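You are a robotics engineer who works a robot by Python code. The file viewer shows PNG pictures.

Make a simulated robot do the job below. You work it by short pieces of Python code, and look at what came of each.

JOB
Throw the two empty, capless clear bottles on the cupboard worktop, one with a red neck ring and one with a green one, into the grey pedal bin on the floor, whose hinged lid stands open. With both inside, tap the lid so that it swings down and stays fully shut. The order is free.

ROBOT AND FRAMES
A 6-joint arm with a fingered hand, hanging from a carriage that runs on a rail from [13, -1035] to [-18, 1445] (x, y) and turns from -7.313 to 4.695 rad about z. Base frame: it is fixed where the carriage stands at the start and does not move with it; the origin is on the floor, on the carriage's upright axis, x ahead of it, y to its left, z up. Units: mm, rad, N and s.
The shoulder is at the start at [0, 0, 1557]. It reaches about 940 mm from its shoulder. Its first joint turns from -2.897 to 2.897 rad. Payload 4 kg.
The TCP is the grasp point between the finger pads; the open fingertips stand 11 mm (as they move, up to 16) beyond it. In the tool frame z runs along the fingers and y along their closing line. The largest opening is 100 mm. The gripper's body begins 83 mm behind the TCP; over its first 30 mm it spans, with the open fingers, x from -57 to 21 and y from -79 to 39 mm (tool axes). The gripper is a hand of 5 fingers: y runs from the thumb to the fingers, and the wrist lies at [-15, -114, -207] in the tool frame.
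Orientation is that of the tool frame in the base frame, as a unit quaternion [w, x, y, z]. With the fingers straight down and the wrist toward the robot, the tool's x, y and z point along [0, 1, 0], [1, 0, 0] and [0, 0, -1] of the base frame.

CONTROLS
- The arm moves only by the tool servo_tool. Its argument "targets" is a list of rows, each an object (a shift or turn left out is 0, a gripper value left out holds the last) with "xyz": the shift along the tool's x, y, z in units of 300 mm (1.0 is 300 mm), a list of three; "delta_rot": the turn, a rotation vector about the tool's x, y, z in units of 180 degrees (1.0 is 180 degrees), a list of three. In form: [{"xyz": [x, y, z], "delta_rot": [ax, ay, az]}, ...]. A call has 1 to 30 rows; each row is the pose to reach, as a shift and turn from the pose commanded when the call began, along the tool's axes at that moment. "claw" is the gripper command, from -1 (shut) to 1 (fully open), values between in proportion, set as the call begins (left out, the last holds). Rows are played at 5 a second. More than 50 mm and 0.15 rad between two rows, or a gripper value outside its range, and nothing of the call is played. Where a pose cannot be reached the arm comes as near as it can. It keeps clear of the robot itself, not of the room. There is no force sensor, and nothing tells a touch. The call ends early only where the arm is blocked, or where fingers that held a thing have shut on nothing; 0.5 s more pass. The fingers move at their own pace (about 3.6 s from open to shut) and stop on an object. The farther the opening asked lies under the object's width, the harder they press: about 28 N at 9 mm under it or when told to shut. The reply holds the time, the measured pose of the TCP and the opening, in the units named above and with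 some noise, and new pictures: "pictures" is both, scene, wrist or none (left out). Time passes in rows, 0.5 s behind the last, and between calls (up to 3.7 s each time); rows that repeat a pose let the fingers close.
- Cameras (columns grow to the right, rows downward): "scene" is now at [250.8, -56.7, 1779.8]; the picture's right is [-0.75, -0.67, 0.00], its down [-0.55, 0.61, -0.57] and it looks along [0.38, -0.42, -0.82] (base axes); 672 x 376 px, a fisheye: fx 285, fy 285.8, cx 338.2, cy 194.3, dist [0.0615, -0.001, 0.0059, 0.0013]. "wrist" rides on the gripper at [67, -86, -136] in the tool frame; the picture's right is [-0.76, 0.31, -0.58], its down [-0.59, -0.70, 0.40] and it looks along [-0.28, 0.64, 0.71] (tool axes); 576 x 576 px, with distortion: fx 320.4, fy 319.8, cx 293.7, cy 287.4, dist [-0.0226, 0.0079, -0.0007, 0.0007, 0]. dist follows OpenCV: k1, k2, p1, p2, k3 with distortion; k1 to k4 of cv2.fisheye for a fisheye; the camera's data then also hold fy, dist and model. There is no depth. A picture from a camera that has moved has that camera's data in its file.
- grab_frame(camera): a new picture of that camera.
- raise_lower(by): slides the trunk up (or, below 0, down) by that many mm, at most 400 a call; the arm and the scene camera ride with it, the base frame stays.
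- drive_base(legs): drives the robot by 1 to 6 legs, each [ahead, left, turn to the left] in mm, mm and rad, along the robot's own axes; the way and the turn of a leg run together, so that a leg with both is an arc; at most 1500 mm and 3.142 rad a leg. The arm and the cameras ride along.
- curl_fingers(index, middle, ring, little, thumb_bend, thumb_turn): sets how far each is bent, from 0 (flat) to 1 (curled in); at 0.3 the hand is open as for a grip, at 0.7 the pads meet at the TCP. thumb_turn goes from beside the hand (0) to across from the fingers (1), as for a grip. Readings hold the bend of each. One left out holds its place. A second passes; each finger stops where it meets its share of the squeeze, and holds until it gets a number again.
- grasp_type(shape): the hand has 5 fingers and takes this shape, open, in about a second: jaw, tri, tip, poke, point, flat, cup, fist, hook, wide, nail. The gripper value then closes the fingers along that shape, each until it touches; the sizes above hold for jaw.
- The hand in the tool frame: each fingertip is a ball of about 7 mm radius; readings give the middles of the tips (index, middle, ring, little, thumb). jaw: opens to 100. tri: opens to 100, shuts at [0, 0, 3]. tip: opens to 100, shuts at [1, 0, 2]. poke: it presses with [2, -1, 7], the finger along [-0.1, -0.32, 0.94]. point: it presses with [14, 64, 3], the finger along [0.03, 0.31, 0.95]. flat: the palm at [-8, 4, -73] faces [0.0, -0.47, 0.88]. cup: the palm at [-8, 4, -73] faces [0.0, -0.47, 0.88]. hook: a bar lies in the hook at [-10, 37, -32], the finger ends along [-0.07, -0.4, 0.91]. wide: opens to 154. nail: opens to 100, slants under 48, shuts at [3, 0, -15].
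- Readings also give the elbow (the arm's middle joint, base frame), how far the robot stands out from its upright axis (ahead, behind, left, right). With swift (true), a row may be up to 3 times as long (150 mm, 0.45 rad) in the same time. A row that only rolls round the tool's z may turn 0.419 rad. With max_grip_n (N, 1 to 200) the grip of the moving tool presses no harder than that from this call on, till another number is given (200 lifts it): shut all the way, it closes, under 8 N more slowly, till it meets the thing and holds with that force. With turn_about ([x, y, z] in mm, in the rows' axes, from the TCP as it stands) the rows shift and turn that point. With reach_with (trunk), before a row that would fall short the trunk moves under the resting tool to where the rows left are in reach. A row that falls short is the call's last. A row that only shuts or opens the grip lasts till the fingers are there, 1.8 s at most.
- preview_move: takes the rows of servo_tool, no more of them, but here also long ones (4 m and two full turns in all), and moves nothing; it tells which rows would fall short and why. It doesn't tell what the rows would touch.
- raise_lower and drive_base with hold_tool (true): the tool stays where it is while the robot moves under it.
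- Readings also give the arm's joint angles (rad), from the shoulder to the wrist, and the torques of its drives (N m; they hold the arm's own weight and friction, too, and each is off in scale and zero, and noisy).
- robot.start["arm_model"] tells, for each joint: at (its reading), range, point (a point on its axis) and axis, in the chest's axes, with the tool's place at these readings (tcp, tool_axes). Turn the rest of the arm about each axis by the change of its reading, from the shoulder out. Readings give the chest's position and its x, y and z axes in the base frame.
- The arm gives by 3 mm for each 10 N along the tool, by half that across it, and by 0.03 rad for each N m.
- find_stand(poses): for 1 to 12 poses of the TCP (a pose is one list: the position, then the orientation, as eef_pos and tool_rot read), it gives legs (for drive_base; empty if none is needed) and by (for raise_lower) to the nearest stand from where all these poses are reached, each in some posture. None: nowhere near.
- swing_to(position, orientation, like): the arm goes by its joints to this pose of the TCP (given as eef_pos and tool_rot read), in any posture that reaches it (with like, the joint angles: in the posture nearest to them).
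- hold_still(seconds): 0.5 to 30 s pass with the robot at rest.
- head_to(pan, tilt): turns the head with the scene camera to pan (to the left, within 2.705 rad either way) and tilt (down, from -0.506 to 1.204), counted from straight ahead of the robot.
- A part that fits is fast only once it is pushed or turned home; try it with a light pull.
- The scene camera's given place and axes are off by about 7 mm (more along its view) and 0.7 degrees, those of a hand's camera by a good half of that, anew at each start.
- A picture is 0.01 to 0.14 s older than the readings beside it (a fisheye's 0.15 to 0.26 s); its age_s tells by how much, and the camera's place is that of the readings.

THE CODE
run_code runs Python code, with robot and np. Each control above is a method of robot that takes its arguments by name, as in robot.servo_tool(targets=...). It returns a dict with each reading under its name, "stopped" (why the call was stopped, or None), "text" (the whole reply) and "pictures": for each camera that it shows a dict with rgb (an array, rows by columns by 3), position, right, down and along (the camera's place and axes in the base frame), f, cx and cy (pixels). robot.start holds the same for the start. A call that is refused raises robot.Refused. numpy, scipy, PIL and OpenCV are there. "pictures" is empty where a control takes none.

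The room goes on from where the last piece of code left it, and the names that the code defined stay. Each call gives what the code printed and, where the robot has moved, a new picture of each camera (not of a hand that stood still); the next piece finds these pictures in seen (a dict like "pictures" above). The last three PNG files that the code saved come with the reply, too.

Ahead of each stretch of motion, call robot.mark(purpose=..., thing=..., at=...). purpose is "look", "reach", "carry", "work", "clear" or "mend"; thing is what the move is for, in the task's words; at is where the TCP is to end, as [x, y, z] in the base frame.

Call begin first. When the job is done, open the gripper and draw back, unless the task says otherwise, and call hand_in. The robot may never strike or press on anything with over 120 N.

Request:
begin()

```text
The code runs in /workdir/runs/start0.
clock: 0.0
eef_pos: [-441.7, -301.5, 1148.2]
tool_rot: [0.0, 0.707, 0.707, -0.001]
grip_width: 99.9
shape: jaw
bend: [0.3, 0.3, 0.3, 0.3, 0.3, 0.98]
fingertips: [[5.9, 54.2, 0.2], [-11.0, 57.4, 4.6], [-28.2, 57.4, 0.3], [-43.2, 52.9, -21.6], [0.5, -57.3, 3.0]]
joint angles: [2.522, 1.244, 0.0, 0.04, 0.96, -2.011, 2.747]
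joint torques: [-3.41, 27.01, -0.95, 2.84, 0.23, -1.14, 0.07]
elbow: [-296.3, -209.7, 1473.1]
trunk travel left (down, up): [-589.0, 11.0]
robot x, y, heading: [0.9, 1.4, -0.002]
stands out: [316.0, 618.0, 99.0, 398.0]
chest position: [0.8, 0.6, 1556.7]
chest axes: [[1.0, 0.0, 0.0], [0.0, 1.0, 0.0], [0.0, 0.0, 1.0]]
head pan, tilt: [-0.841, 0.97]
at 0 s; pictures: scene, wrist
```

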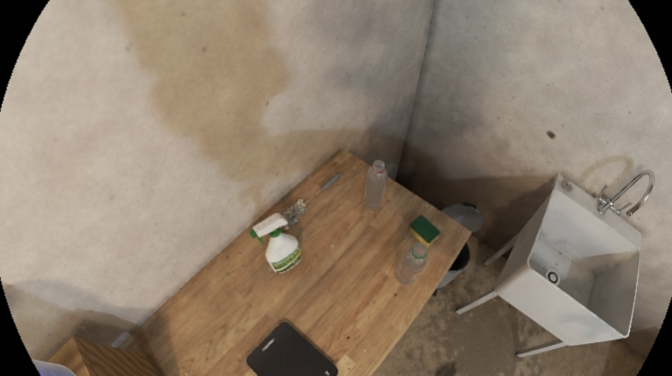

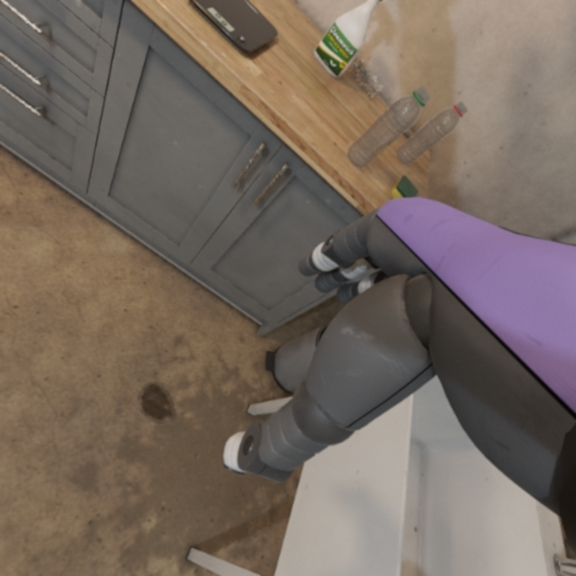

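```python
import json, cv2
from PIL import Image
for k,v in robot.start.items():
    if k!='pictures': print(k, v)
for c,p in robot.start['pictures'].items():
    print(c,{k:v for k,v in p.items() if k!='rgb'})
def crop(p,box,s,name):
    im=Image.fromarray(p['rgb']).crop(box); im=im.resize((im.width*s,im.height*s),Image.BICUBIC); im.save(name)
S0=robot.start['pictures']['scene']; W0=robot.start['pictures']['wrist']
crop(S0,(320,130,520,320),5,'a.png'); crop(W0,(300,50,500,250),5,'b.png')
```

```text
stopped None
text clock: 0.0
eef_pos: [-441.7, -301.5, 1148.2]
tool_rot: [0.0, 0.707, 0.707, -0.001]
grip_width: 99.9
shape: jaw
bend: [0.3, 0.3, 0.3, 0.3, 0.3, 0.98]
fingertips: [[5.9, 54.2, 0.2], [-11.0, 57.4, 4.6], [-28.2, 57.4, 0.3], [-43.2, 52.9, -21.6], [0.5, -57.3, 3.0]]
joint angles: [2.522, 1.244, 0.0, 0.04, 0.96, -2.011, 2.747]
joint torques: [-3.41, 27.01, -0.95, 2.84, 0.23, -1.14, 0.07]
elbow: [-296.3, -209.7, 1473.1]
trunk travel left (down, up): [-589.0, 11.0]
robot x, y, heading: [0.9, 1.4, -0.002]
stands out: [316.0, 618.0, 99.0, 398.0]
chest position: [0.8, 0.6, 1556.7]
chest axes: [[1.0, 0.0, 0.0], [0.0, 1.0, 0.0], [0.0, 0.0, 1.0]]
head pan, tilt: [-0.841, 0.97]
clock 0.0
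eef_pos [-441.7, -301.5, 1148.2]
tool_rot [0.0, 0.707, 0.707, -0.001]
grip_width 99.9
shape jaw
bend [0.3, 0.3, 0.3, 0.3, 0.3, 0.98]
fingertips [[5.9, 54.2, 0.2], [-11.0, 57.4, 4.6], [-28.2, 57.4, 0.3], [-43.2, 52.9, -21.6], [0.5, -57.3, 3.0]]
joint angles [2.522, 1.244, 0.0, 0.04, 0.96, -2.011, 2.747]
joint torques [-3.41, 27.01, -0.95, 2.84, 0.23, -1.14, 0.07]
elbow [-296.3, -209.7, 1473.1]
trunk travel left (down, up) [-589.0, 11.0]
robot x, y, heading [0.9, 1.4, -0.002]
stands out [316.0, 618.0, 99.0, 398.0]
chest position [0.8, 0.6, 1556.7]
chest axes [[1.0, 0.0, 0.0], [0.0, 1.0, 0.0], [0.0, 0.0, 1.0]]
head pan, tilt [-0.841, 0.97]
arm_model {'at': [2.52235, 1.24425, 0.0, 0.03997, 0.96045, -2.0101, 2.74645], 'range': [[-2.86234, 2.86234], [-1.15192, 2.16421], [0.0, 0.0], [0.03491, 2.56563], [-1.46608, 1.46608], [-2.00713, 2.00713], [-3.00197, 3.00197]], 'point': [[0.0, 0.0, 102.8], [0.0, 0.0, 0.0], [-85.9, -61.2, -35.7], [-296.1, -211.0, -83.5], [-482.5, -343.9, -190.0], [-554.6, -316.7, -202.7], [-512.6, -316.7, -258.6]], 'axis': [[0.0, 0.0, -1.0], [-0.5804, 0.8143, 0.0], [0.0, 0.0, 0.0], [-0.5804, 0.8143, 0.0], [0.2301, 0.164, -0.9592], [0.3075, 0.923, 0.2316], [0.6009, 0.0004, -0.7993]], 'slides': [False, False, False, False, False, False, False], 'tcp': [-440.6, -301.6, -409.7], 'tool_axes': [[-0.0002, 1.0, 0.0003], [1.0, 0.0002, -0.0012], [-0.0012, 0.0003, -1.0]]}
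scene {'position': array([ 250.8,  -56.7, 1779.8]), 'right': array([-0.7451, -0.6669,  0.    ]), 'down': array([-0.5501,  0.6146, -0.5653]), 'along': array([ 0.377 , -0.4213, -0.8249]), 'f': 285.0, 'cx': 338.2, 'cy': 194.3, 'fy': 285.8, 'dist': array([ 0.0615, -0.001 ,  0.0059,  0.0013]), 'model': 'fisheye', 'age_s': 0.225}
wrist {'position': array([-527.3, -236.6, 1282. ]), 'right': array([ 0.3088, -0.7568,  0.5761]), 'down': array([-0.7029, -0.5897, -0.3978]), 'along': array([ 0.6408, -0.282 , -0.714 ]), 'f': 320.4, 'cx': 293.7, 'cy': 287.4, 'fy': 319.8, 'dist': array([-0.0226,  0.0079, -0.0007,  0.0007,  0.    ]), 'model': 'radial', 'age_s': 0.021}
at 0 s; pictures: a.png, b.png
```

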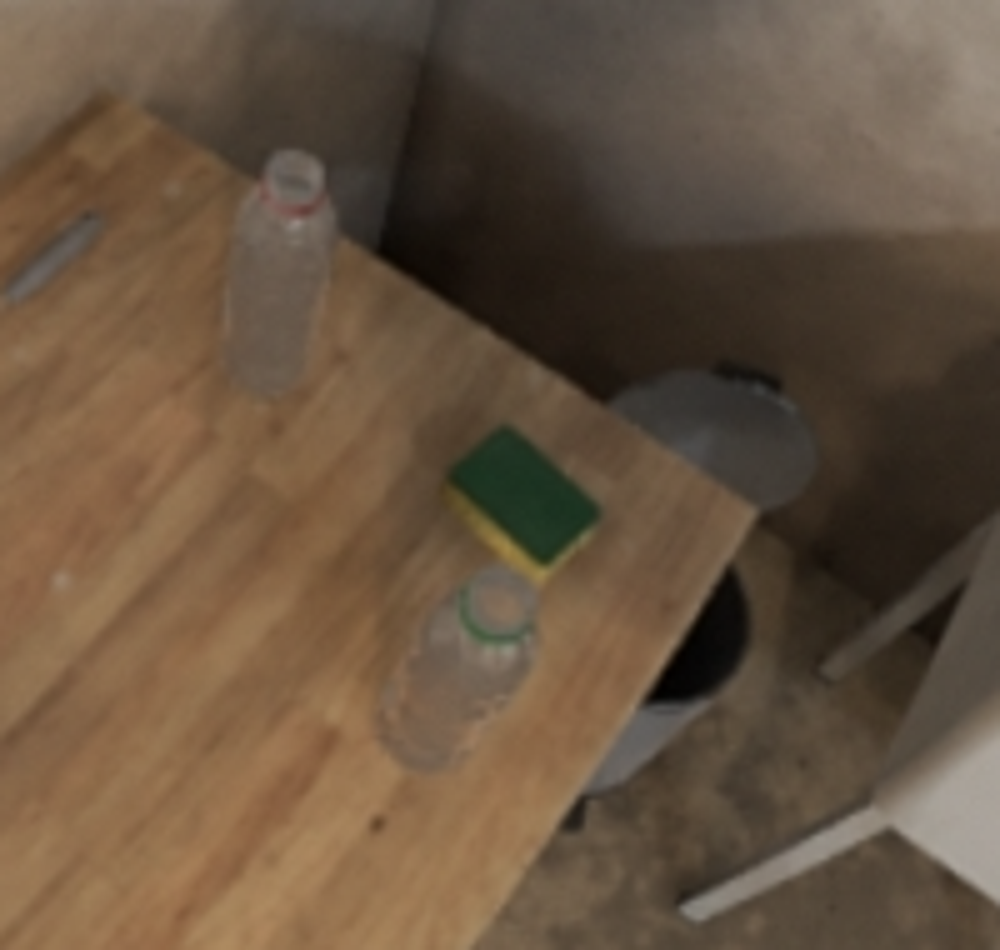

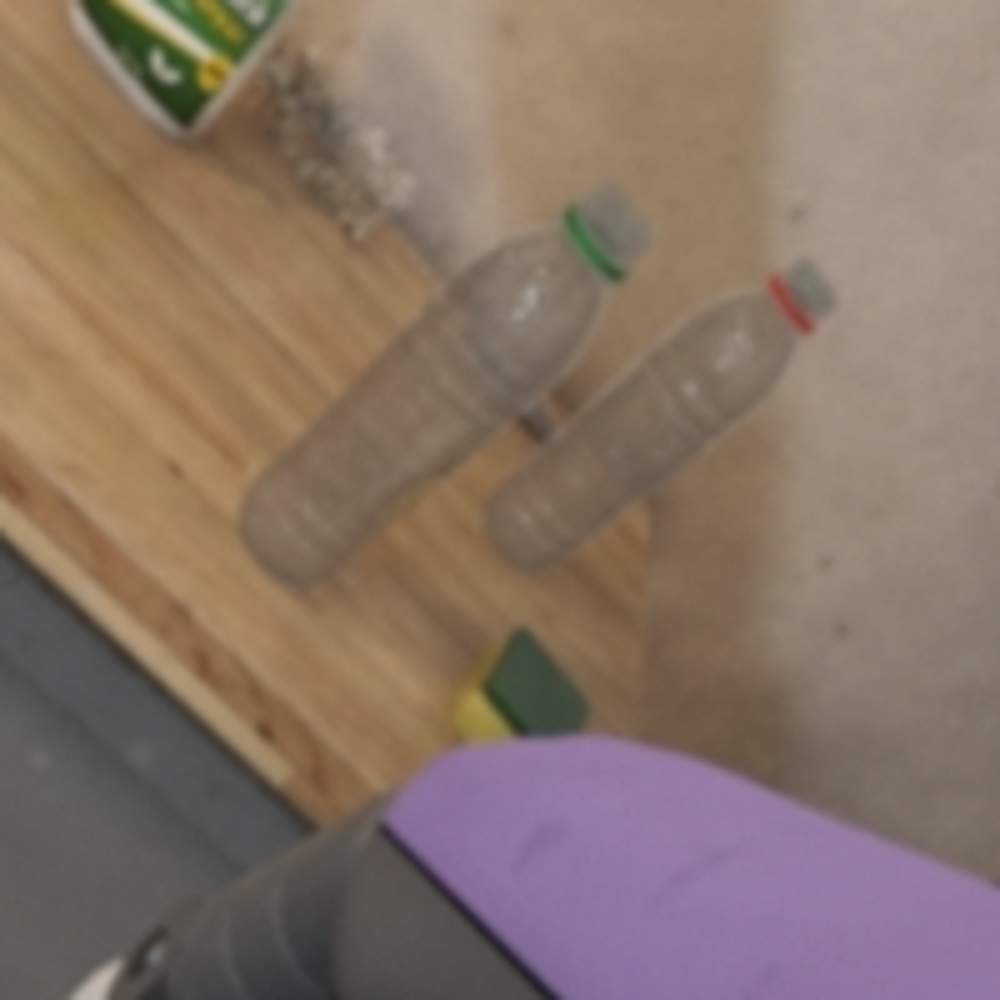

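```python
from scipy.spatial.transform import Rotation as Rot, Slerp
np.set_printoptions(precision=3,suppress=True,linewidth=150)
def Kof(p): return np.array([[p['f'],0,p['cx']],[0,p['fy'],p['cy']],[0,0,1.]])
def Rof(p): return np.array([p['right'],p['down'],p['along']]).T
def ray(p,u,v):
    pt=np.array([[[u,v]]],float)
    if p['model']=='fisheye': n=cv2.fisheye.undistortPoints(pt,Kof(p),np.array(p['dist'],float))
    else: n=cv2.undistortPoints(pt,Kof(p),np.array(p['dist'],float))
    d=Rof(p)@np.array([*n[0,0],1]); return np.array(p['position'],float),d/np.linalg.norm(d)
def proj(p,X):
    X=np.atleast_2d(np.array(X,float)); c=(X-np.array(p['position']))@Rof(p)
    if p['model']=='fisheye': o,_=cv2.fisheye.projectPoints(c[None],np.zeros(3),np.zeros(3),Kof(p),np.array(p['dist'],float))
    else: o,_=cv2.projectPoints(c,np.zeros(3),np.zeros(3),Kof(p),np.array(p['dist'],float))
    return o.reshape(-1,2)
def onz(p,u,v,z):
    o,d=ray(p,u,v); return o+d*(z-o[2])/d[2]
def tri(*obs):
    A=np.zeros((3,3));b=np.zeros(3);rs=[]
    for p,u,v in obs:
        o,d=ray(p,u,v);M=np.eye(3)-np.outer(d,d);A+=M;b+=M@o;rs.append((M,o))
    X=np.linalg.solve(A,b);return X,[round(float(np.linalg.norm(M@(X-o))),1) for M,o in rs]
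s=lambda x,y:(S0,320+x/5-.5,130+y/5-.5); w=lambda x,y:(W0,300+x/5-.5,50+y/5-.5)
print('green ring',tri(s(497,612),w(595,243)))
print('green top',tri(s(503,596),w(622,213)))
print('red ring',tri(s(292,194),w(792,303)))
print('red top',tri(s(295,170),w(818,280)))
print('green base',tri(s(428,725),w(295,532)))
print('red base',tri(s(265,362),w(528,528)))
print('sponge',tri(s(447,477),w(522,628)), tri(s(545,566),w(485,686)))
print('spot',tri(s(377,824),w(174,467)))
print('corner',tri(s(108,90),w(650,497)))
for z in (850,900):
    print(z,[onz(*s(*q),z) for q in [(108,90),(757,512),(470,945)]])
print('floor',[onz(*s(*q),0) for q in [(575,820),(690,912),(828,675),(760,530),(900,610)]], onz(S0,517,356,0))
for z in (300,400,500,600,700): print(z,[onz(*s(*q),z) for q in [(750,620),(690,705),(750,380),(815,460)]])
for z in (800,850,900): print('sink',z,[onz(S0,*q,z) for q in [(560,174),(528,262),(630,335),(641,235)]])
```

```text
green ring (array([ 282.342, -396.892, 1112.35 ]), [5.0, 5.0])
green top (array([ 284.252, -397.086, 1127.123]), [6.3, 6.3])
red ring (array([ 529.093, -544.377, 1112.566]), [4.4, 4.4])
red top (array([ 532.071, -546.281, 1128.833]), [6.2, 6.2])
green base (array([ 281.009, -397.936,  931.597]), [5.3, 5.3])
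red base (array([ 525.56 , -543.801,  931.612]), [2.7, 2.7])
sponge (array([ 371.719, -543.68 ,  945.303]), [4.5, 4.5]) (array([ 283.623, -529.042,  945.616]), [7.2, 7.2])
spot (array([ 267.671, -330.45 ,  917.462]), [6.0, 6.0])
corner (array([ 786.419, -666.286,  925.796]), [6.9, 6.9])
850 [array([ 835.516, -729.629,  850.   ]), array([ 177.771, -742.146,  850.   ]), array([ 172.114, -332.813,  850.   ])]
900 [array([ 804.073, -693.442,  900.   ]), array([ 181.698, -705.287,  900.   ]), array([ 176.345, -317.965,  900.   ])]
floor [array([  85.458, -803.552,    0.   ]), array([-107.049, -797.551,    0.   ]), array([ -101.03 , -1209.427,     0.   ]), array([   93.049, -1345.152,     0.   ]), array([ -148.51 , -1374.406,     0.   ])] [-611.756 -797.736    0.   ]
300 [array([   72.45 , -1013.504,   300.   ]), array([  78.669, -874.117,  300.   ]), array([  232.477, -1316.088,   300.   ]), array([  106.121, -1267.422,   300.   ])]
400 [array([  84.502, -948.846,  400.   ]), array([  90.301, -818.879,  400.   ]), array([  233.715, -1230.983,   400.   ]), array([  115.898, -1185.606,   400.   ])]
500 [array([  96.554, -884.188,  500.   ]), array([ 101.933, -763.64 ,  500.   ]), array([  234.953, -1145.878,   500.   ]), array([  125.675, -1103.789,   500.   ])]
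600 [array([ 108.607, -819.531,  600.   ]), array([ 113.565, -708.402,  600.   ]), array([  236.191, -1060.772,   600.   ]), array([  135.452, -1021.972,   600.   ])]
700 [array([ 120.659, -754.873,  700.   ]), array([ 125.197, -653.164,  700.   ]), array([ 237.43 , -975.667,  700.   ]), array([ 145.229, -940.156,  700.   ])]
sink 800 [array([  -94.116, -1441.961,   800.   ]), array([ -98.584, -823.9  ,  800.   ]), array([-705.357, -845.075,  800.   ]), array([ -681.034, -1439.439,   800.   ])]
sink 850 [array([  -76.515, -1371.27 ,   850.   ]), array([ -80.755, -784.749,  850.   ]), array([-656.564, -804.844,  850.   ]), array([ -633.482, -1368.876,   850.   ])]
sink 900 [array([  -58.913, -1300.579,   900.   ]), array([ -62.925, -745.599,  900.   ]), array([-607.77 , -764.612,  900.   ]), array([ -585.929, -1298.314,   900.   ])]
at 0 s; pictures: none, as the robot has not moved
```

```python
from scipy.optimize import least_squares
AM=robot.start['arm_model']; Q0=np.array(AM['at']); RG=np.array(AM['range']); PT=np.array(AM['point']); AX=np.array(AM['axis'])
T0=np.array(AM['tcp']); R0=Rot.from_matrix(np.array(AM['tool_axes']).T).as_matrix(); IDX=[0,1,3,4,5,6]
def fk(q,chest=(0,0,0),hd=0):
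    R=Rot.from_euler('z',hd).as_matrix(); t=np.array(chest,float); pts=[]
    for i in range(7):
        pts.append(R@PT[i]+t)
        if i==2: continue
        Ri=Rot.from_rotvec(AX[i]/np.linalg.norm(AX[i])*(q[i]-Q0[i])).as_matrix()
        t=t+R@(PT[i]-Ri@PT[i]); R=R@Ri
    return R@T0+t,R@R0,np.array(pts)
def ik(p,R,chest,hd=0,q0=None,n=12):
    best=None; rs=np.random.RandomState(0)
    for k in range(n):
        x0=np.array(q0)[IDX] if (q0 is not None and k==0) else rs.uniform(RG[IDX,0],RG[IDX,1])
        x0=np.clip(x0,RG[IDX,0]+1e-4,RG[IDX,1]-1e-4)
        def f(x):
            q=np.zeros(7);q[IDX]=x;a,b,_=fk(q,chest,hd)
            return np.r_[a-p,300*Rot.from_matrix(b@R.T).as_rotvec()]
        r=least_squares(f,x0,bounds=(RG[IDX,0],RG[IDX,1]),max_nfev=60)
        q=np.zeros(7);q[IDX]=r.x;e=np.linalg.norm(r.fun)
        if best is None or e<best[1]: best=(q,e)
        if e<0.5: break
    return best
def ori(yaw,pitch,roll=0):
    # tool z along azimuth yaw, pitched down; tool x upward; degrees
    y,p=np.radians([yaw,pitch]); z=np.array([np.cos(y)*np.cos(p),np.sin(y)*np.cos(p),-np.sin(p)])
    x=np.array([np.cos(y)*np.sin(p),np.sin(y)*np.sin(p),np.cos(p)])
    return np.array([x,np.cross(z,x),z]).T@Rot.from_euler('z',roll,degrees=True).as_matrix()
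def q2R(q): return Rot.from_quat([q[1],q[2],q[3],q[0]]).as_matrix()
def R2q(R): q=Rot.from_matrix(R).as_quat(); return [float(q[3]),*map(float,q[:3])]
def onx(p,u,v,x):
    o,d=ray(p,u,v); return o+d*(x-o[0])/d[0]
for z in (800,850,900):
    b=onz(S0,603,203,z);print('tap',b,[onx(S0,*q,b[0]) for q in [(645,173),(652,185),(630,213)]])
crop(S0,(440,140,672,376),4,'a.png'); crop(W0,(176,300,576,576),2,'b.png')
for name,p,yaws,ch in [('g',[282,-397,1055],(30,50,70),[8,-600,1557]),('r',[528,-544,1055],(20,40,60),[8,-600,1557]),('bin',[175,-930,360],(-40,-20,0),[8,-600,1157])]:
    for yw in yaws:
        q,e=ik(np.array(p),ori(yw,45),ch,q0=[0,-.3,0,1.5,0,0,1.5]); print(name,yw,q,round(e,1),fk(q,ch)[2][[3,4,5]].round().tolist())
```

```text
tap [ -390.159 -1456.384   800.   ] [array([ -390.159, -1388.693,  1122.634]), array([ -390.159, -1259.156,  1163.088]), array([ -390.159, -1192.25 ,  1029.351])]
tap [ -357.451 -1384.957   850.   ] [array([ -357.451, -1320.721,  1156.17 ]), array([ -357.451, -1197.793,  1194.559]), array([ -357.451, -1134.302,  1067.647])]
tap [ -324.742 -1313.53    900.   ] [array([ -324.742, -1252.748,  1189.706]), array([ -324.742, -1136.431,  1226.031]), array([ -324.742, -1076.354,  1105.943])]
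g 30 [ 1.552 -1.152  0.     1.829 -1.076 -0.165  0.219] 67.8 [[2.0, -276.0, 1372.0], [4.0, -403.0, 1154.0], [73.0, -425.0, 1125.0]]
g 50 [-1.474 -0.378  0.     2.053  1.466 -0.616  0.916] 9.0 [[-2.0, -702.0, 1198.0], [22.0, -450.0, 1187.0], [101.0, -450.0, 1188.0]]
g 70 [-0.999 -0.585  0.     2.16   0.596 -0.603  1.026] 0.0 [[-86.0, -746.0, 1227.0], [49.0, -536.0, 1190.0], [121.0, -505.0, 1191.0]]
r 20 [-0.514  0.046  0.     1.663  1.07  -0.672  0.881] 0.0 [[56.0, -573.0, 1188.0], [275.0, -449.0, 1185.0], [341.0, -490.0, 1191.0]]
r 40 [-0.216 -0.092  0.     1.799  0.372 -0.728  0.969] 0.0 [[11.0, -599.0, 1184.0], [258.0, -545.0, 1181.0], [334.0, -557.0, 1191.0]]
r 60 [ 0.162 -0.05   0.     1.756 -0.435 -0.724  1.098] 0.0 [[27.0, -603.0, 1184.0], [276.0, -644.0, 1181.0], [351.0, -623.0, 1191.0]]
bin -40 [0.583 0.149 0.    0.253 0.745 0.232 1.89 ] 2.3 [[85.0, -651.0, 796.0], [138.0, -686.0, 551.0], [127.0, -742.0, 498.0]]
bin -20 [ 1.281 -0.047  0.     0.663 -0.101  0.35   0.93 ] 0.0 [[14.0, -619.0, 784.0], [46.0, -728.0, 559.0], [67.0, -769.0, 496.0]]
bin 0 [ 1.749  0.197  0.     0.246 -0.724  0.2    0.197] 9.2 [[-11.0, -708.0, 800.0], [-24.0, -780.0, 559.0], [22.0, -814.0, 506.0]]
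at 0 s; pictures: a.png, b.png
```

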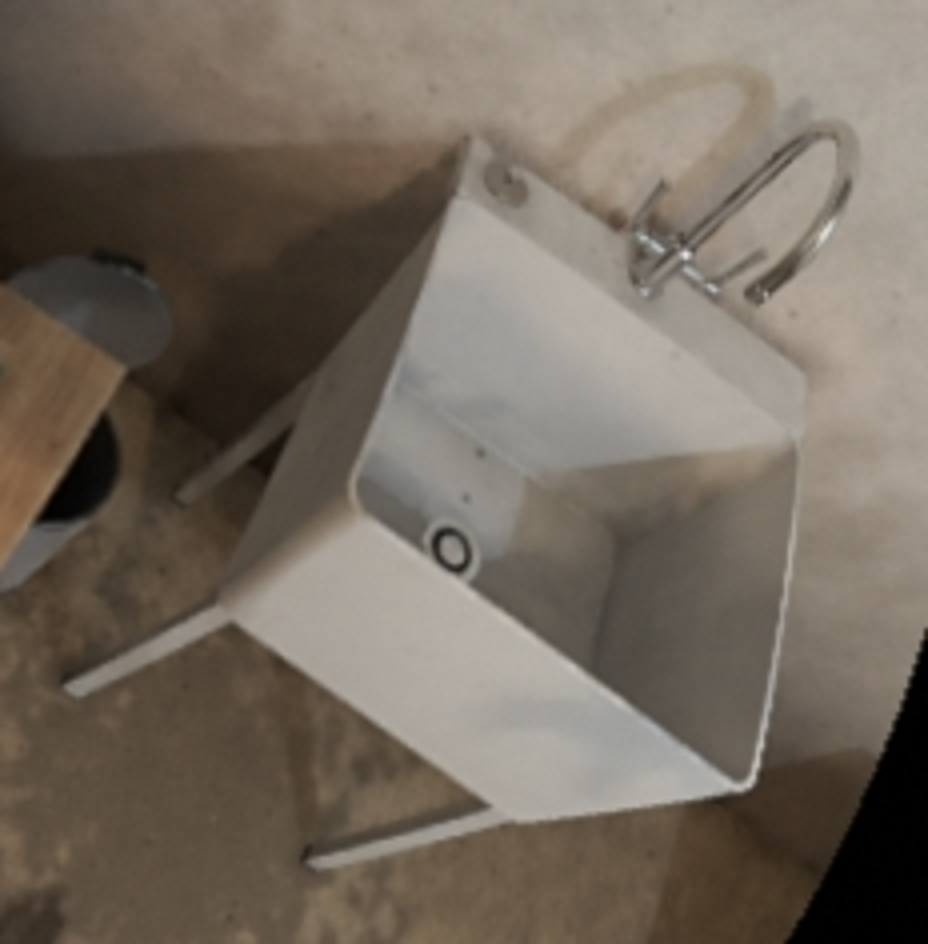

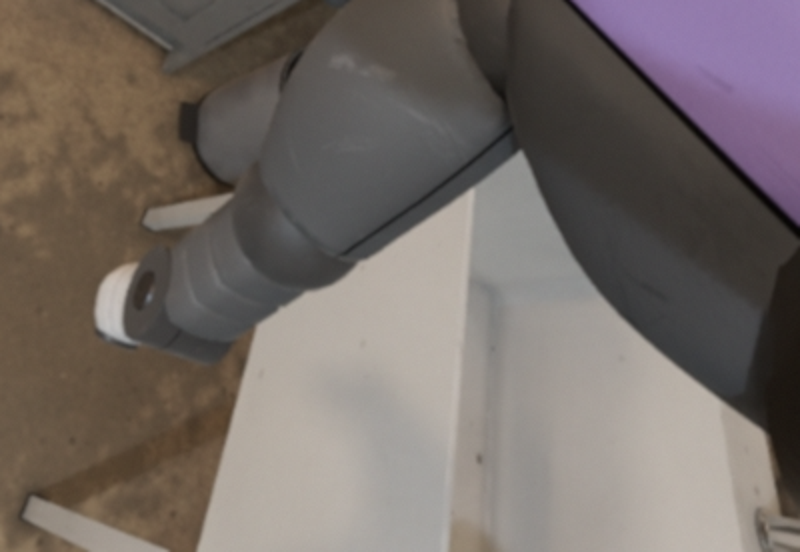

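```python
def show(r):
    print({k:r[k] for k in ('stopped','eef_pos','tool_rot','grip_width','joint angles','chest position','robot x, y, heading') if k in r})
robot.mark(purpose='reach',thing='clear bottle with the green neck ring',at=[282,-397,1055])
r=robot.drive_base(legs=[[7,-581,0]]); print(r['text'])
S1=robot.grab_frame(camera='scene')['pictures']['scene']; W1=robot.grab_frame(camera='wrist')['pictures']['wrist']
crop(S1,(0,0,672,376),2,'a.png')
```

```text
clock: 3.4
eef_pos: [-432.1, -895.7, 1146.3]
tool_rot: [0.0, 0.704, 0.71, -0.001]
grip_width: 99.9
shape: jaw
bend: [0.3, 0.3, 0.3, 0.3, 0.3, 0.98]
fingertips: [[5.9, 54.2, 0.2], [-11.0, 57.4, 4.6], [-28.2, 57.4, 0.3], [-43.2, 52.9, -21.6], [0.5, -57.3, 3.0]]
joint angles: [2.522, 1.244, 0.0, 0.04, 0.96, -2.011, 2.747]
joint torques: [-3.13, 26.88, -1.26, 3.28, 0.37, -1.12, 0.06]
elbow: [-287.2, -802.8, 1473.8]
trunk travel left (down, up): [-589.0, 11.0]
robot x, y, heading: [8.6, -589.1, 0.008]
stands out: [316.0, 618.0, 99.0, 398.0]
chest position: [7.6, -590.4, 1556.9]
chest axes: [[1.0, 0.0072, 0.0], [-0.0072, 1.0, 0.0], [0.0, 0.0, 1.0]]
head pan, tilt: [-0.841, 0.97]
at 3 s; pictures: scene, wrist, a.png
```

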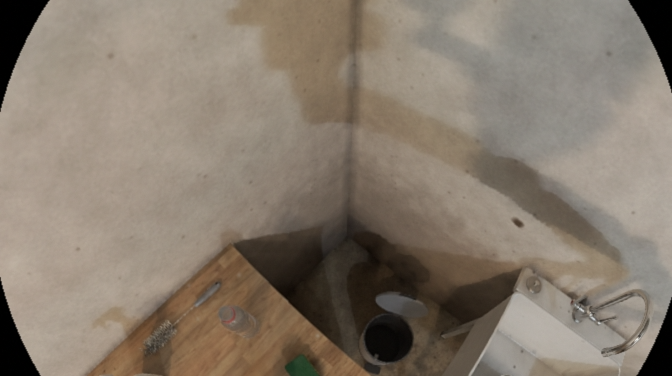

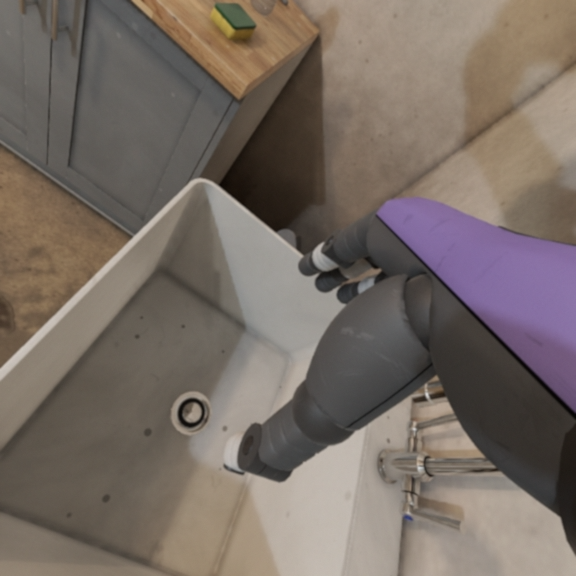

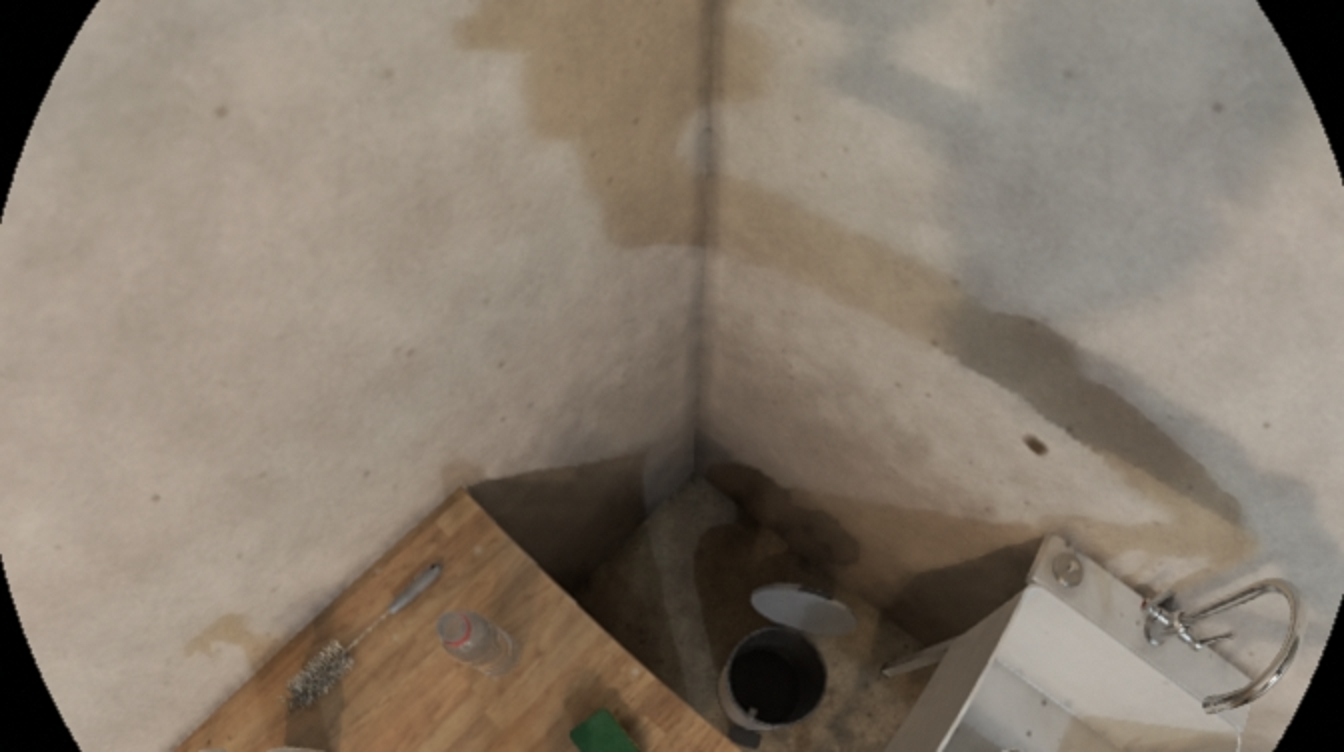

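```python
def avg(cam,n=6):
    ps=[robot.grab_frame(camera=cam)['pictures'][cam] for _ in range(n)]
    p=dict(ps[-1]); p['rgb']=np.mean([q['rgb'].astype(float) for q in ps],0).round().astype(np.uint8)
    for k in ('position','right','down','along'): p[k]=np.mean([q[k] for q in ps],0)
    return p
def crop(p,box,s,name,g=1.0,pts=None):
    a=(255*(p['rgb']/255.)**g).astype(np.uint8)
    im=Image.fromarray(a).crop(box); im=np.array(im.resize((im.width*s,im.height*s),Image.BICUBIC))
    if pts is not None:
        for u,v in proj(p,pts):
            if abs(u)<5e3 and abs(v)<5e3: cv2.circle(im,(int((u+.5-box[0])*s),int((v+.5-box[1])*s)),2,(255,0,0),-1)
    Image.fromarray(im).save(name)
S1=avg('scene')
crop(S1,(340,276,440,376),10,'a.png',0.6); crop(S0,(400,195,500,305),9,'b.png',0.6); crop(S1,(190,230,340,376),6,'c.png',0.9)
```

```text
at 3 s; pictures: a.png, b.png, c.png
```

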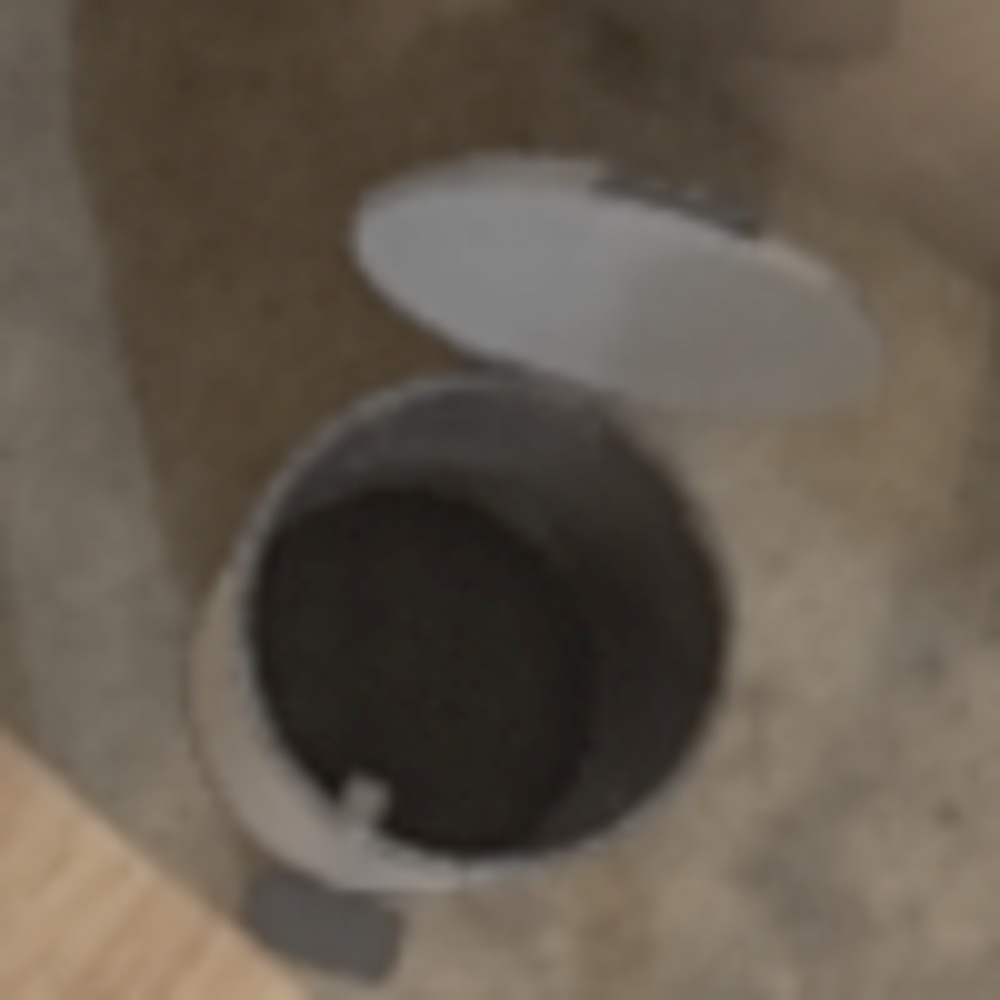

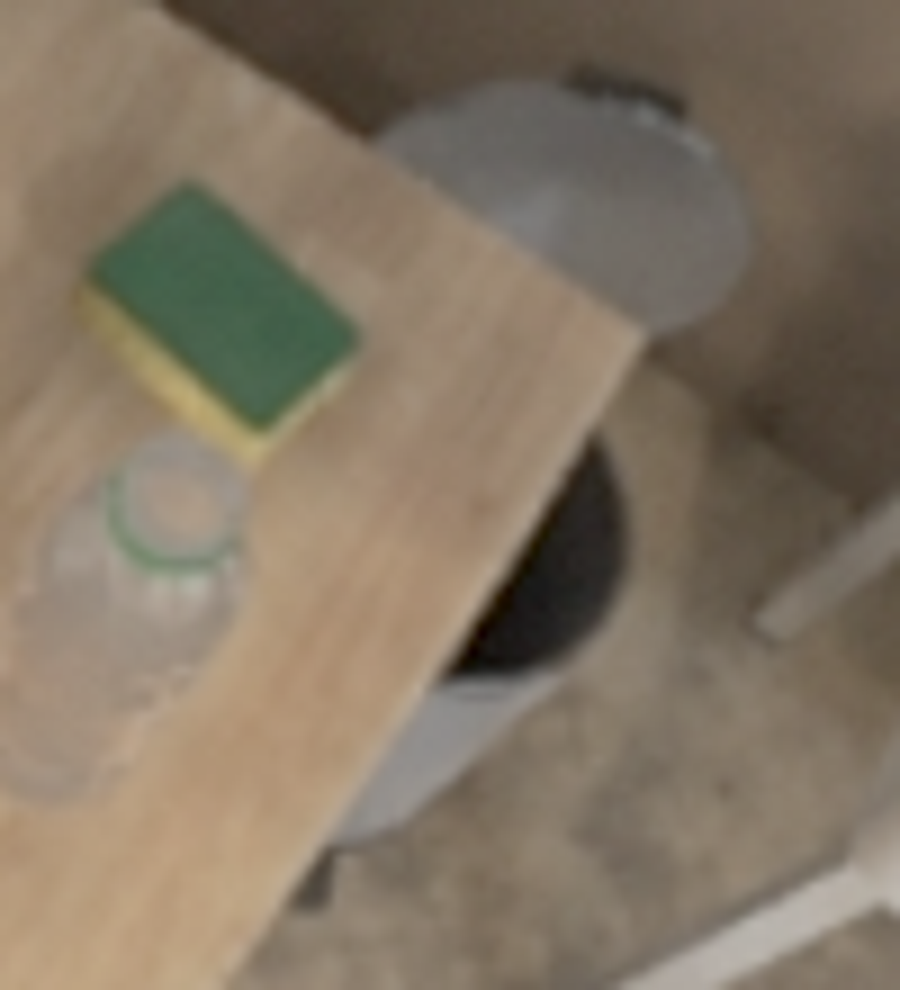

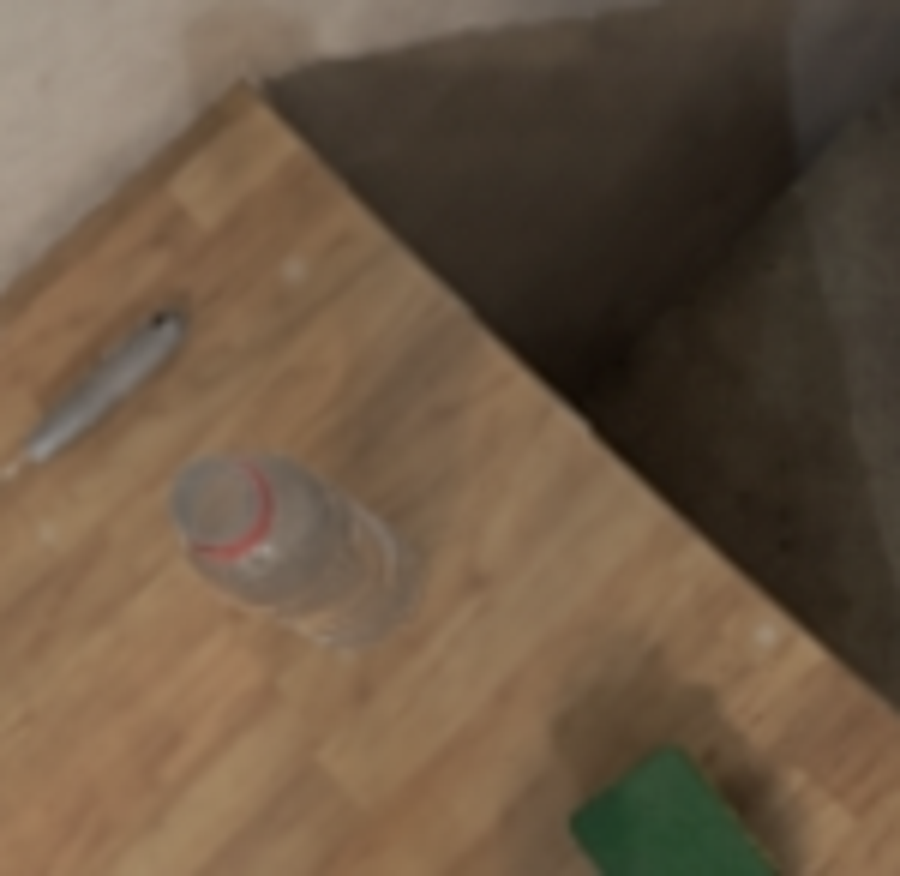

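```python
W1=avg('wrist')
def tiles(L,name,h=12,s=10,cols=5):
    ims=[]
    for p,u,v in L:
        im=Image.fromarray(p['rgb']).crop((u-h,v-h,u+h+1,v+h+1)); im=np.array(im.resize(((2*h+1)*s,)*2,Image.BICUBIC))
        c=int((h+.5)*s); cv2.circle(im,(c,c),2,(255,0,0),-1); cv2.putText(im,f'{u},{v}',(3,14),0,.5,(255,255,0),1); im[-1]=0; im[:,-1]=0; ims.append(im)
    while len(ims)%cols: ims.append(ims[0]*0)
    Image.fromarray(np.vstack([np.hstack(ims[i:i+cols]) for i in range(0,len(ims),cols)])).save(name)
tiles([(S0,471,232),(W1,240,97),(S0,341,148),(S1,231,243),(W1,319,31),
(S0,421,215),(S1,302,354),(S0,409,225),(S1,285,367),(S0,440,232),
(W1,214,5),(W1,238,4),(W1,256,26),(W1,236,30),(S0,429,243),
(S0,552,277),(W1,191,412),(S0,528,264),(W1,200,179),(S0,458,312),
(W0,250,410),(S0,517,355),(W0,190,555),(S0,486,264),(S1,442,337)],'a.png')
```

```text
at 3 s; pictures: a.png
```

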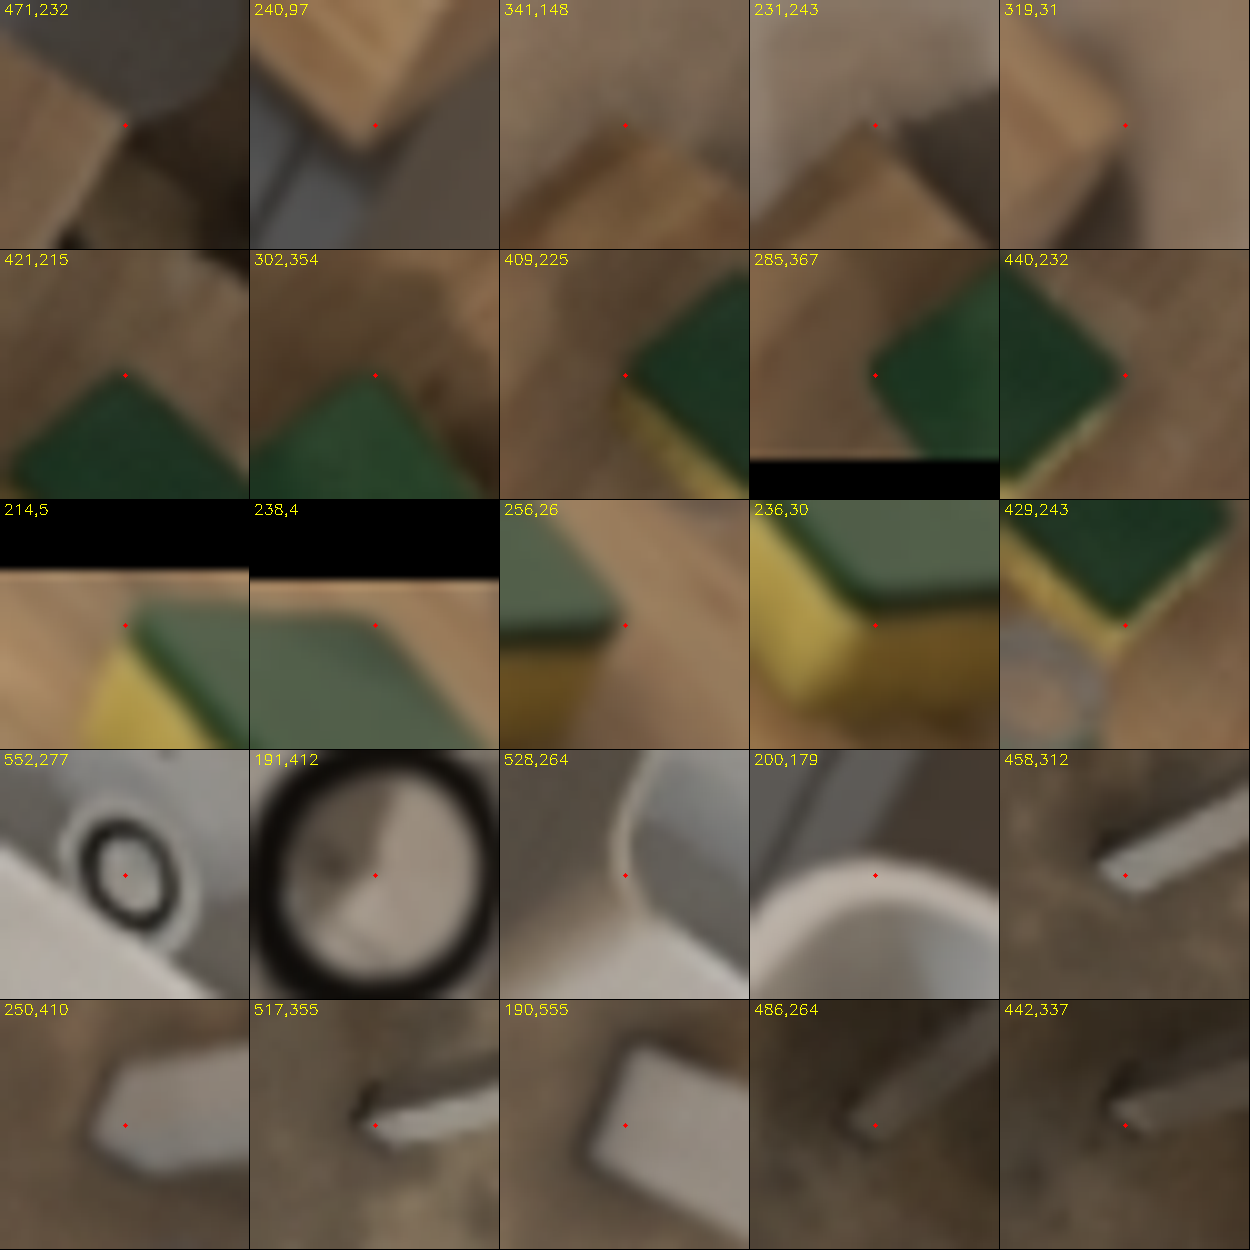

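```python
c1=lambda x,y:(S1,190+x/6-.5,230+y/6-.5)
LM={'cf':[(S0,471,232),(W1,239.8,93.3)],'cb':[(S0,341,147.5),(S1,230.7,242.7),(W1,319,30.5),w(650,497)],
'sp1':[(S0,420.8,214.3),(S1,301.7,353.5),(W1,237.8,3)],'sp2':[(S0,408.8,224.7),(S1,284.3,366.8),(W1,214.6,2.5),w(522,626)],
'sp3':[(S0,440,231.9),(W1,256.3,25.2)],'sp4':[(S0,428.8,242.3),(W1,235.5,27),w(490,683)],
'drain':[(S0,552.4,277),(W1,191.3,411.8)],'sc':[(S0,527.8,264.3),(W1,200,179.3)],
'leg1':[(S0,458.8,314),(W0,246.5,411)],'leg2':[(S0,518.5,357.3),(W0,186.7,558)],'leg3':[(S0,483.5,263.7),(S1,440.7,335.3)],
'gr':[s(497,612),w(595,243)],'rr':[s(292,194),w(792,303),c1(226,510)],'rt':[s(295,172),w(818,280),c1(212,500)],'gt':[s(503,598),w(622,213)],'spot':[s(377,824),w(174,467)],
'wsp':[s(172,188),c1(293,270)],'wsp2':[s(535,377),c1(765,635)],'wall':[(S0,550.5,134),(S1,517,222)]}
def cor(p,x=None):
    x=CAL if x is None else x; d=x[:6] if p['model']=='fisheye' else x[6:12]
    R=Rof(p); U,_,Vt=np.linalg.svd(R); R=U@Vt; q=dict(p); q['position']=np.array(p['position'])+R@d[:3]
    R=R@Rot.from_rotvec(np.radians(d[3:])).as_matrix(); q['right'],q['down'],q['along']=R.T; return q
def bundle():
    global CAL,P
    ks=list(LM); x0=np.r_[np.zeros(12),np.concatenate([tri(*LM[k])[0] for k in ks])]
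    def f(x):
        e=[x[:12]/np.array([4,4,7,.45,.45,.45,2.5,2.5,4,.3,.3,.3])]; cc={}
        for i,k in enumerate(ks):
            X=x[12+3*i:15+3*i]
            for p,u,v in LM[k]:
                if id(p) not in cc: cc[id(p)]=cor(p,x)
                e.append((proj(cc[id(p)],X)[0]-[u,v])/0.7)
            if k.startswith('leg'): e.append([X[2]/4])
        return np.concatenate(e)
    r=least_squares(f,x0,loss='soft_l1',x_scale='jac'); CAL=r.x[:12]; P={k:r.x[12+3*i:15+3*i] for i,k in enumerate(ks)}
    print('cal',CAL)
    for k in ks: print(k,P[k].round(1),[np.round(proj(cor(p),P[k])[0]-[u,v],1).tolist() for p,u,v in LM[k]])
bundle()
A0,A1=cor(S0),cor(S1)
a=lambda x,y:(A1,340+x/10-.5,276+y/10-.5); b=lambda x,y:(A0,400+x/9-.5,195+y/9-.5)
rim=[a(*q) for q in [(243,620),(270,500),(350,412),(450,378),(660,455),(728,620),(690,750),(600,830),(480,862),(290,765)]]+[b(*q) for q in [(600,440),(630,540),(600,630),(530,675),(460,682)]]
def fr(x): return [np.linalg.norm(onz(*o,x[2])[:2]-x[:2])-x[3] for o in rim]
r=least_squares(fr,[170,-930,330,110]); BIN=r.x; print('rim',BIN,r.fun)
lid=[a(*q) for q in [(355,240),(400,198),(500,183),(600,192),(750,238),(840,300),(880,360),(830,408),(730,415),(620,398),(500,357),(400,300)]]+[b(*q) for q in [(390,135),(450,98),(520,82),(620,102),(700,150),(750,230),(720,300),(660,335)]]
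def lidframe(x,ang=None):
    az=x[0]; ang=x[1] if ang is None else ang
    bk=np.array([np.cos(az),np.sin(az),0]); sd=np.array([-np.sin(az),np.cos(az),0]); H=np.r_[BIN[:2],BIN[2]+x[4]]+bk*x[2]
    u=-bk*np.cos(ang)+np.array([0,0,1])*np.sin(ang); n=bk*np.sin(ang)+np.array([0,0,1])*np.cos(ang); return H,u,sd,n
def fl(x):
    H,u,sd,n=lidframe(x); C=H+u*x[3]; e=[]
    for ob in lid:
        o,d=ray(*ob); th=np.linspace(0,2*np.pi,720); pp=proj(ob[0],C+x[3]*(np.outer(np.cos(th),u)+np.outer(np.sin(th),sd)))
        e.append(cv2.pointPolygonTest((pp*100).astype(np.float32),(ob[1]*100,ob[2]*100),True)/100)
    return np.r_[e,x[4]/20]
r=least_squares(fl,[-1.15,1.6,115,118,3],diff_step=1e-3); LID=r.x; print('lid',np.degrees(LID[:2]),LID[2:],r.fun); H,u,sd,n=lidframe(LID); print(H,H+2*LID[3]*u)
print('handle',tri(a(600,178),b(572,72)),tri(a(762,222),b(688,103)),'pedal',tri(a(390,985),b(325,912)),'tab',onz(*a(370,785),BIN[2]))
```

```text
cal [-0.222  4.46   1.87   0.106 -0.514  0.418  0.895 -0.064  0.697 -0.226 -0.073  0.206]
cf [ 182.7 -688.8  889.4] [[-0.1, 2.6], [0.5, -0.0]]
cb [ 807.4 -680.5  907.2] [[-0.3, -0.5], [0.2, -0.2], [-0.9, -0.5], [0.1, 2.0]]
sp1 [ 363.  -582.6  971.4] [[0.3, 0.3], [-5.3, 5.9], [14.9, 0.4]]
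sp2 [ 376.4 -541.7  938.6] [[0.4, 0.5], [0.1, 0.1], [19.6, 0.1], [-0.8, -0.8]]
sp3 [ 307.6 -623.1  964.1] [[0.1, -14.9], [-0.6, 0.0]]
sp4 [ 303.8 -563.   911.7] [[-0.8, -5.4], [-12.8, -0.2], [0.6, 11.8]]
drain [ -333.8 -1018.1   544. ] [[-0.0, -0.1], [-0.1, 0.0]]
sc [ -71.3 -751.1  856.4] [[-0.0, 0.5], [0.2, -0.0]]
leg1 [-101.4 -771.7    0.9] [[-0.4, -0.2], [-0.1, 0.2]]
leg2 [-602.5 -778.3    0.1] [[0.2, -0.4], [-0.2, -0.1]]
leg3 [  -71.1 -1181.5     0.4] [[-0.1, 0.3], [0.1, -0.2]]
gr [ 286.7 -396.9 1106.5] [[0.2, -0.2], [-0.2, -0.1]]
rr [ 535.5 -546.2 1105.7] [[-0.0, -0.2], [-0.3, -0.5], [0.5, -0.0]]
rt [ 536.4 -546.9 1121.9] [[-0.2, 0.5], [0.1, -0.4], [0.4, -0.3]]
gt [ 287.8 -396.6 1121.1] [[-0.1, 0.2], [0.2, 0.1]]
spot [ 274.6 -329.5  909.8] [[-0.1, 0.1], [0.1, 0.0]]
wsp [ 691.7 -627.5  914.6] [[-0.1, -0.1], [0.1, 0.1]]
wsp2 [ 377.2 -669.6  912.4] [[0.2, 0.1], [-0.1, -0.1]]
wall [   90.6 -1342.7  1013.7] [[0.1, 0.0], [-0.1, -0.0]]
rim [ 193.991 -907.164  343.076  118.614] [-1.047  0.326  1.216  0.023 -0.849  0.314  0.117 -1.212  0.412  0.514 -1.516  0.897  2.22  -0.179 -1.233]
lid [-68.727  95.949] [120.613 123.16    4.689] [-0.223  0.716  0.259 -0.152 -0.342  0.296 -0.221 -0.359 -0.063  0.088  0.245  0.077  0.025 -0.502 -0.921  0.     0.75   0.215  0.078  0.142  0.234]
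[  237.751 -1019.559   347.764] [  247.013 -1043.347   592.759]
handle (array([  281.334, -1030.91 ,   605.116]), [0.2, 0.2]) (array([  216.132, -1059.374,   605.574]), [0.1, 0.1]) pedal (array([  88.482, -762.662,   36.662]), [1.8, 1.8]) tab [ 184.705 -808.032  343.076]
at 3 s; pictures: none, as the robot has not moved
```

```python
LM['sp1']=[(S0,420.8,214.3),(S1,301.7,353.5),(W1,256.3,25.2)];LM['sp2']=[(S0,408.8,224.7),(S1,284.3,366.8),(W1,237.8,3),w(522,626)]
LM['sp3']=[(S0,440,231.9),(W1,235.5,27)];LM['sp4']=[(S0,428.8,242.3),(W1,214.6,2.5),w(490,683)]; LM.pop('cf')
bundle()
A0,A1,B0,B1=cor(S0),cor(S1),cor(W0),cor(W1)
rim=[(A1 if i<10 else A0,*o[1:]) for i,o in enumerate(rim)]; lid=[(A1 if i<12 else A0,*o[1:]) for i,o in enumerate(lid)]
r=least_squares(fr,BIN); BIN=r.x; print('rim',BIN)
r=least_squares(fl,LID,diff_step=1e-3); LID=r.x; print('lid',np.degrees(LID[:2]),LID[2:]); H,u,sd,n=lidframe(LID); print(H,H+2*LID[3]*u)
print('corner',onz(A0,471,232,911),onz(A0,370,372,911))
def circ(c,r,n=24): th=np.linspace(0,2*np.pi,n,endpoint=False); return np.c_[c[0]+r*np.cos(th),c[1]+r*np.sin(th),np.full(n,c[2])]
def bot(c,r=29,rn=15): return np.vstack([circ([*c[:2],z],rr) for z,rr in [(915,r),(1000,r),(1050,r),(1106,rn+2),(1122,rn)]])
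pts=np.vstack([bot(P['gr']),bot(P['rr'])])
crop(A0,(340,150,460,300),7,'a.png',1,pts); crop(B0,(335,75,480,180),7,'b.png',1,pts); crop(B0,(335,75,480,180),7,'c.png',1)
```

```text
cal [-3.997  2.01   3.986  0.24  -0.41   0.426  0.861  0.881 -1.159 -0.134  0.105  0.021]
cb [ 810.3 -681.5  910.6] [[-0.2, -0.4], [-0.2, 0.2], [-0.1, -0.3], [0.1, 2.5]]
sp1 [ 373.8 -605.9  940.9] [[-0.0, -0.0], [0.3, -0.4], [-0.3, -0.2]]
sp2 [ 382.4 -545.2  941.5] [[0.4, -0.2], [0.0, -0.4], [-0.6, 0.2], [0.1, -0.6]]
sp3 [ 284.7 -592.5  940.7] [[0.0, -0.2], [-0.2, 0.0]]
sp4 [ 293.8 -531.2  942.1] [[-0.2, 0.4], [-0.0, 0.1], [0.4, -0.1]]
drain [ -332.3 -1022.    541.4] [[0.0, 0.3], [0.1, -0.0]]
sc [ -69.2 -751.4  855.1] [[-0.0, 1.4], [0.3, -0.0]]
leg1 [ -97.7 -777.2    0.6] [[-0.2, -0.1], [-0.1, 0.1]]
leg2 [-600.5 -784.3   -0.3] [[0.6, -0.4], [-0.2, -0.2]]
leg3 [  -66.4 -1186.4     0.5] [[-0.2, 0.3], [0.2, -0.2]]
gr [ 291.5 -397.4 1108.6] [[0.1, -0.1], [-0.1, -0.0]]
rr [ 539.9 -547.5 1108.8] [[0.0, -0.4], [-0.2, -0.0], [0.1, 0.2]]
rt [ 540.7 -548.2 1125.1] [[-0.1, 0.2], [0.2, 0.1], [-0.0, -0.0]]
gt [ 292.6 -397.  1123.4] [[-0.2, 0.3], [0.3, 0.1]]
spot [ 279.6 -330.6  910.3] [[-0.3, 0.4], [0.3, 0.1]]
wsp [ 696.4 -630.2  916. ] [[-0.1, -0.1], [0.0, 0.0]]
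wsp2 [ 382.2 -671.9  913.9] [[0.1, 0.1], [-0.1, -0.1]]
wall [   95.5 -1341.6  1018.2] [[-0.0, -0.0], [0.0, 0.0]]
rim [ 199.231 -910.388  345.598  118.647]
lid [-68.79   95.769] [120.463 123.124   4.864]
[  242.813 -1022.69    350.462] [  251.769 -1045.766   595.463]
corner [ 193.595 -686.141  911.   ] [ 191.771 -104.723  911.   ]
at 3 s; pictures: a.png, b.png, c.png
```

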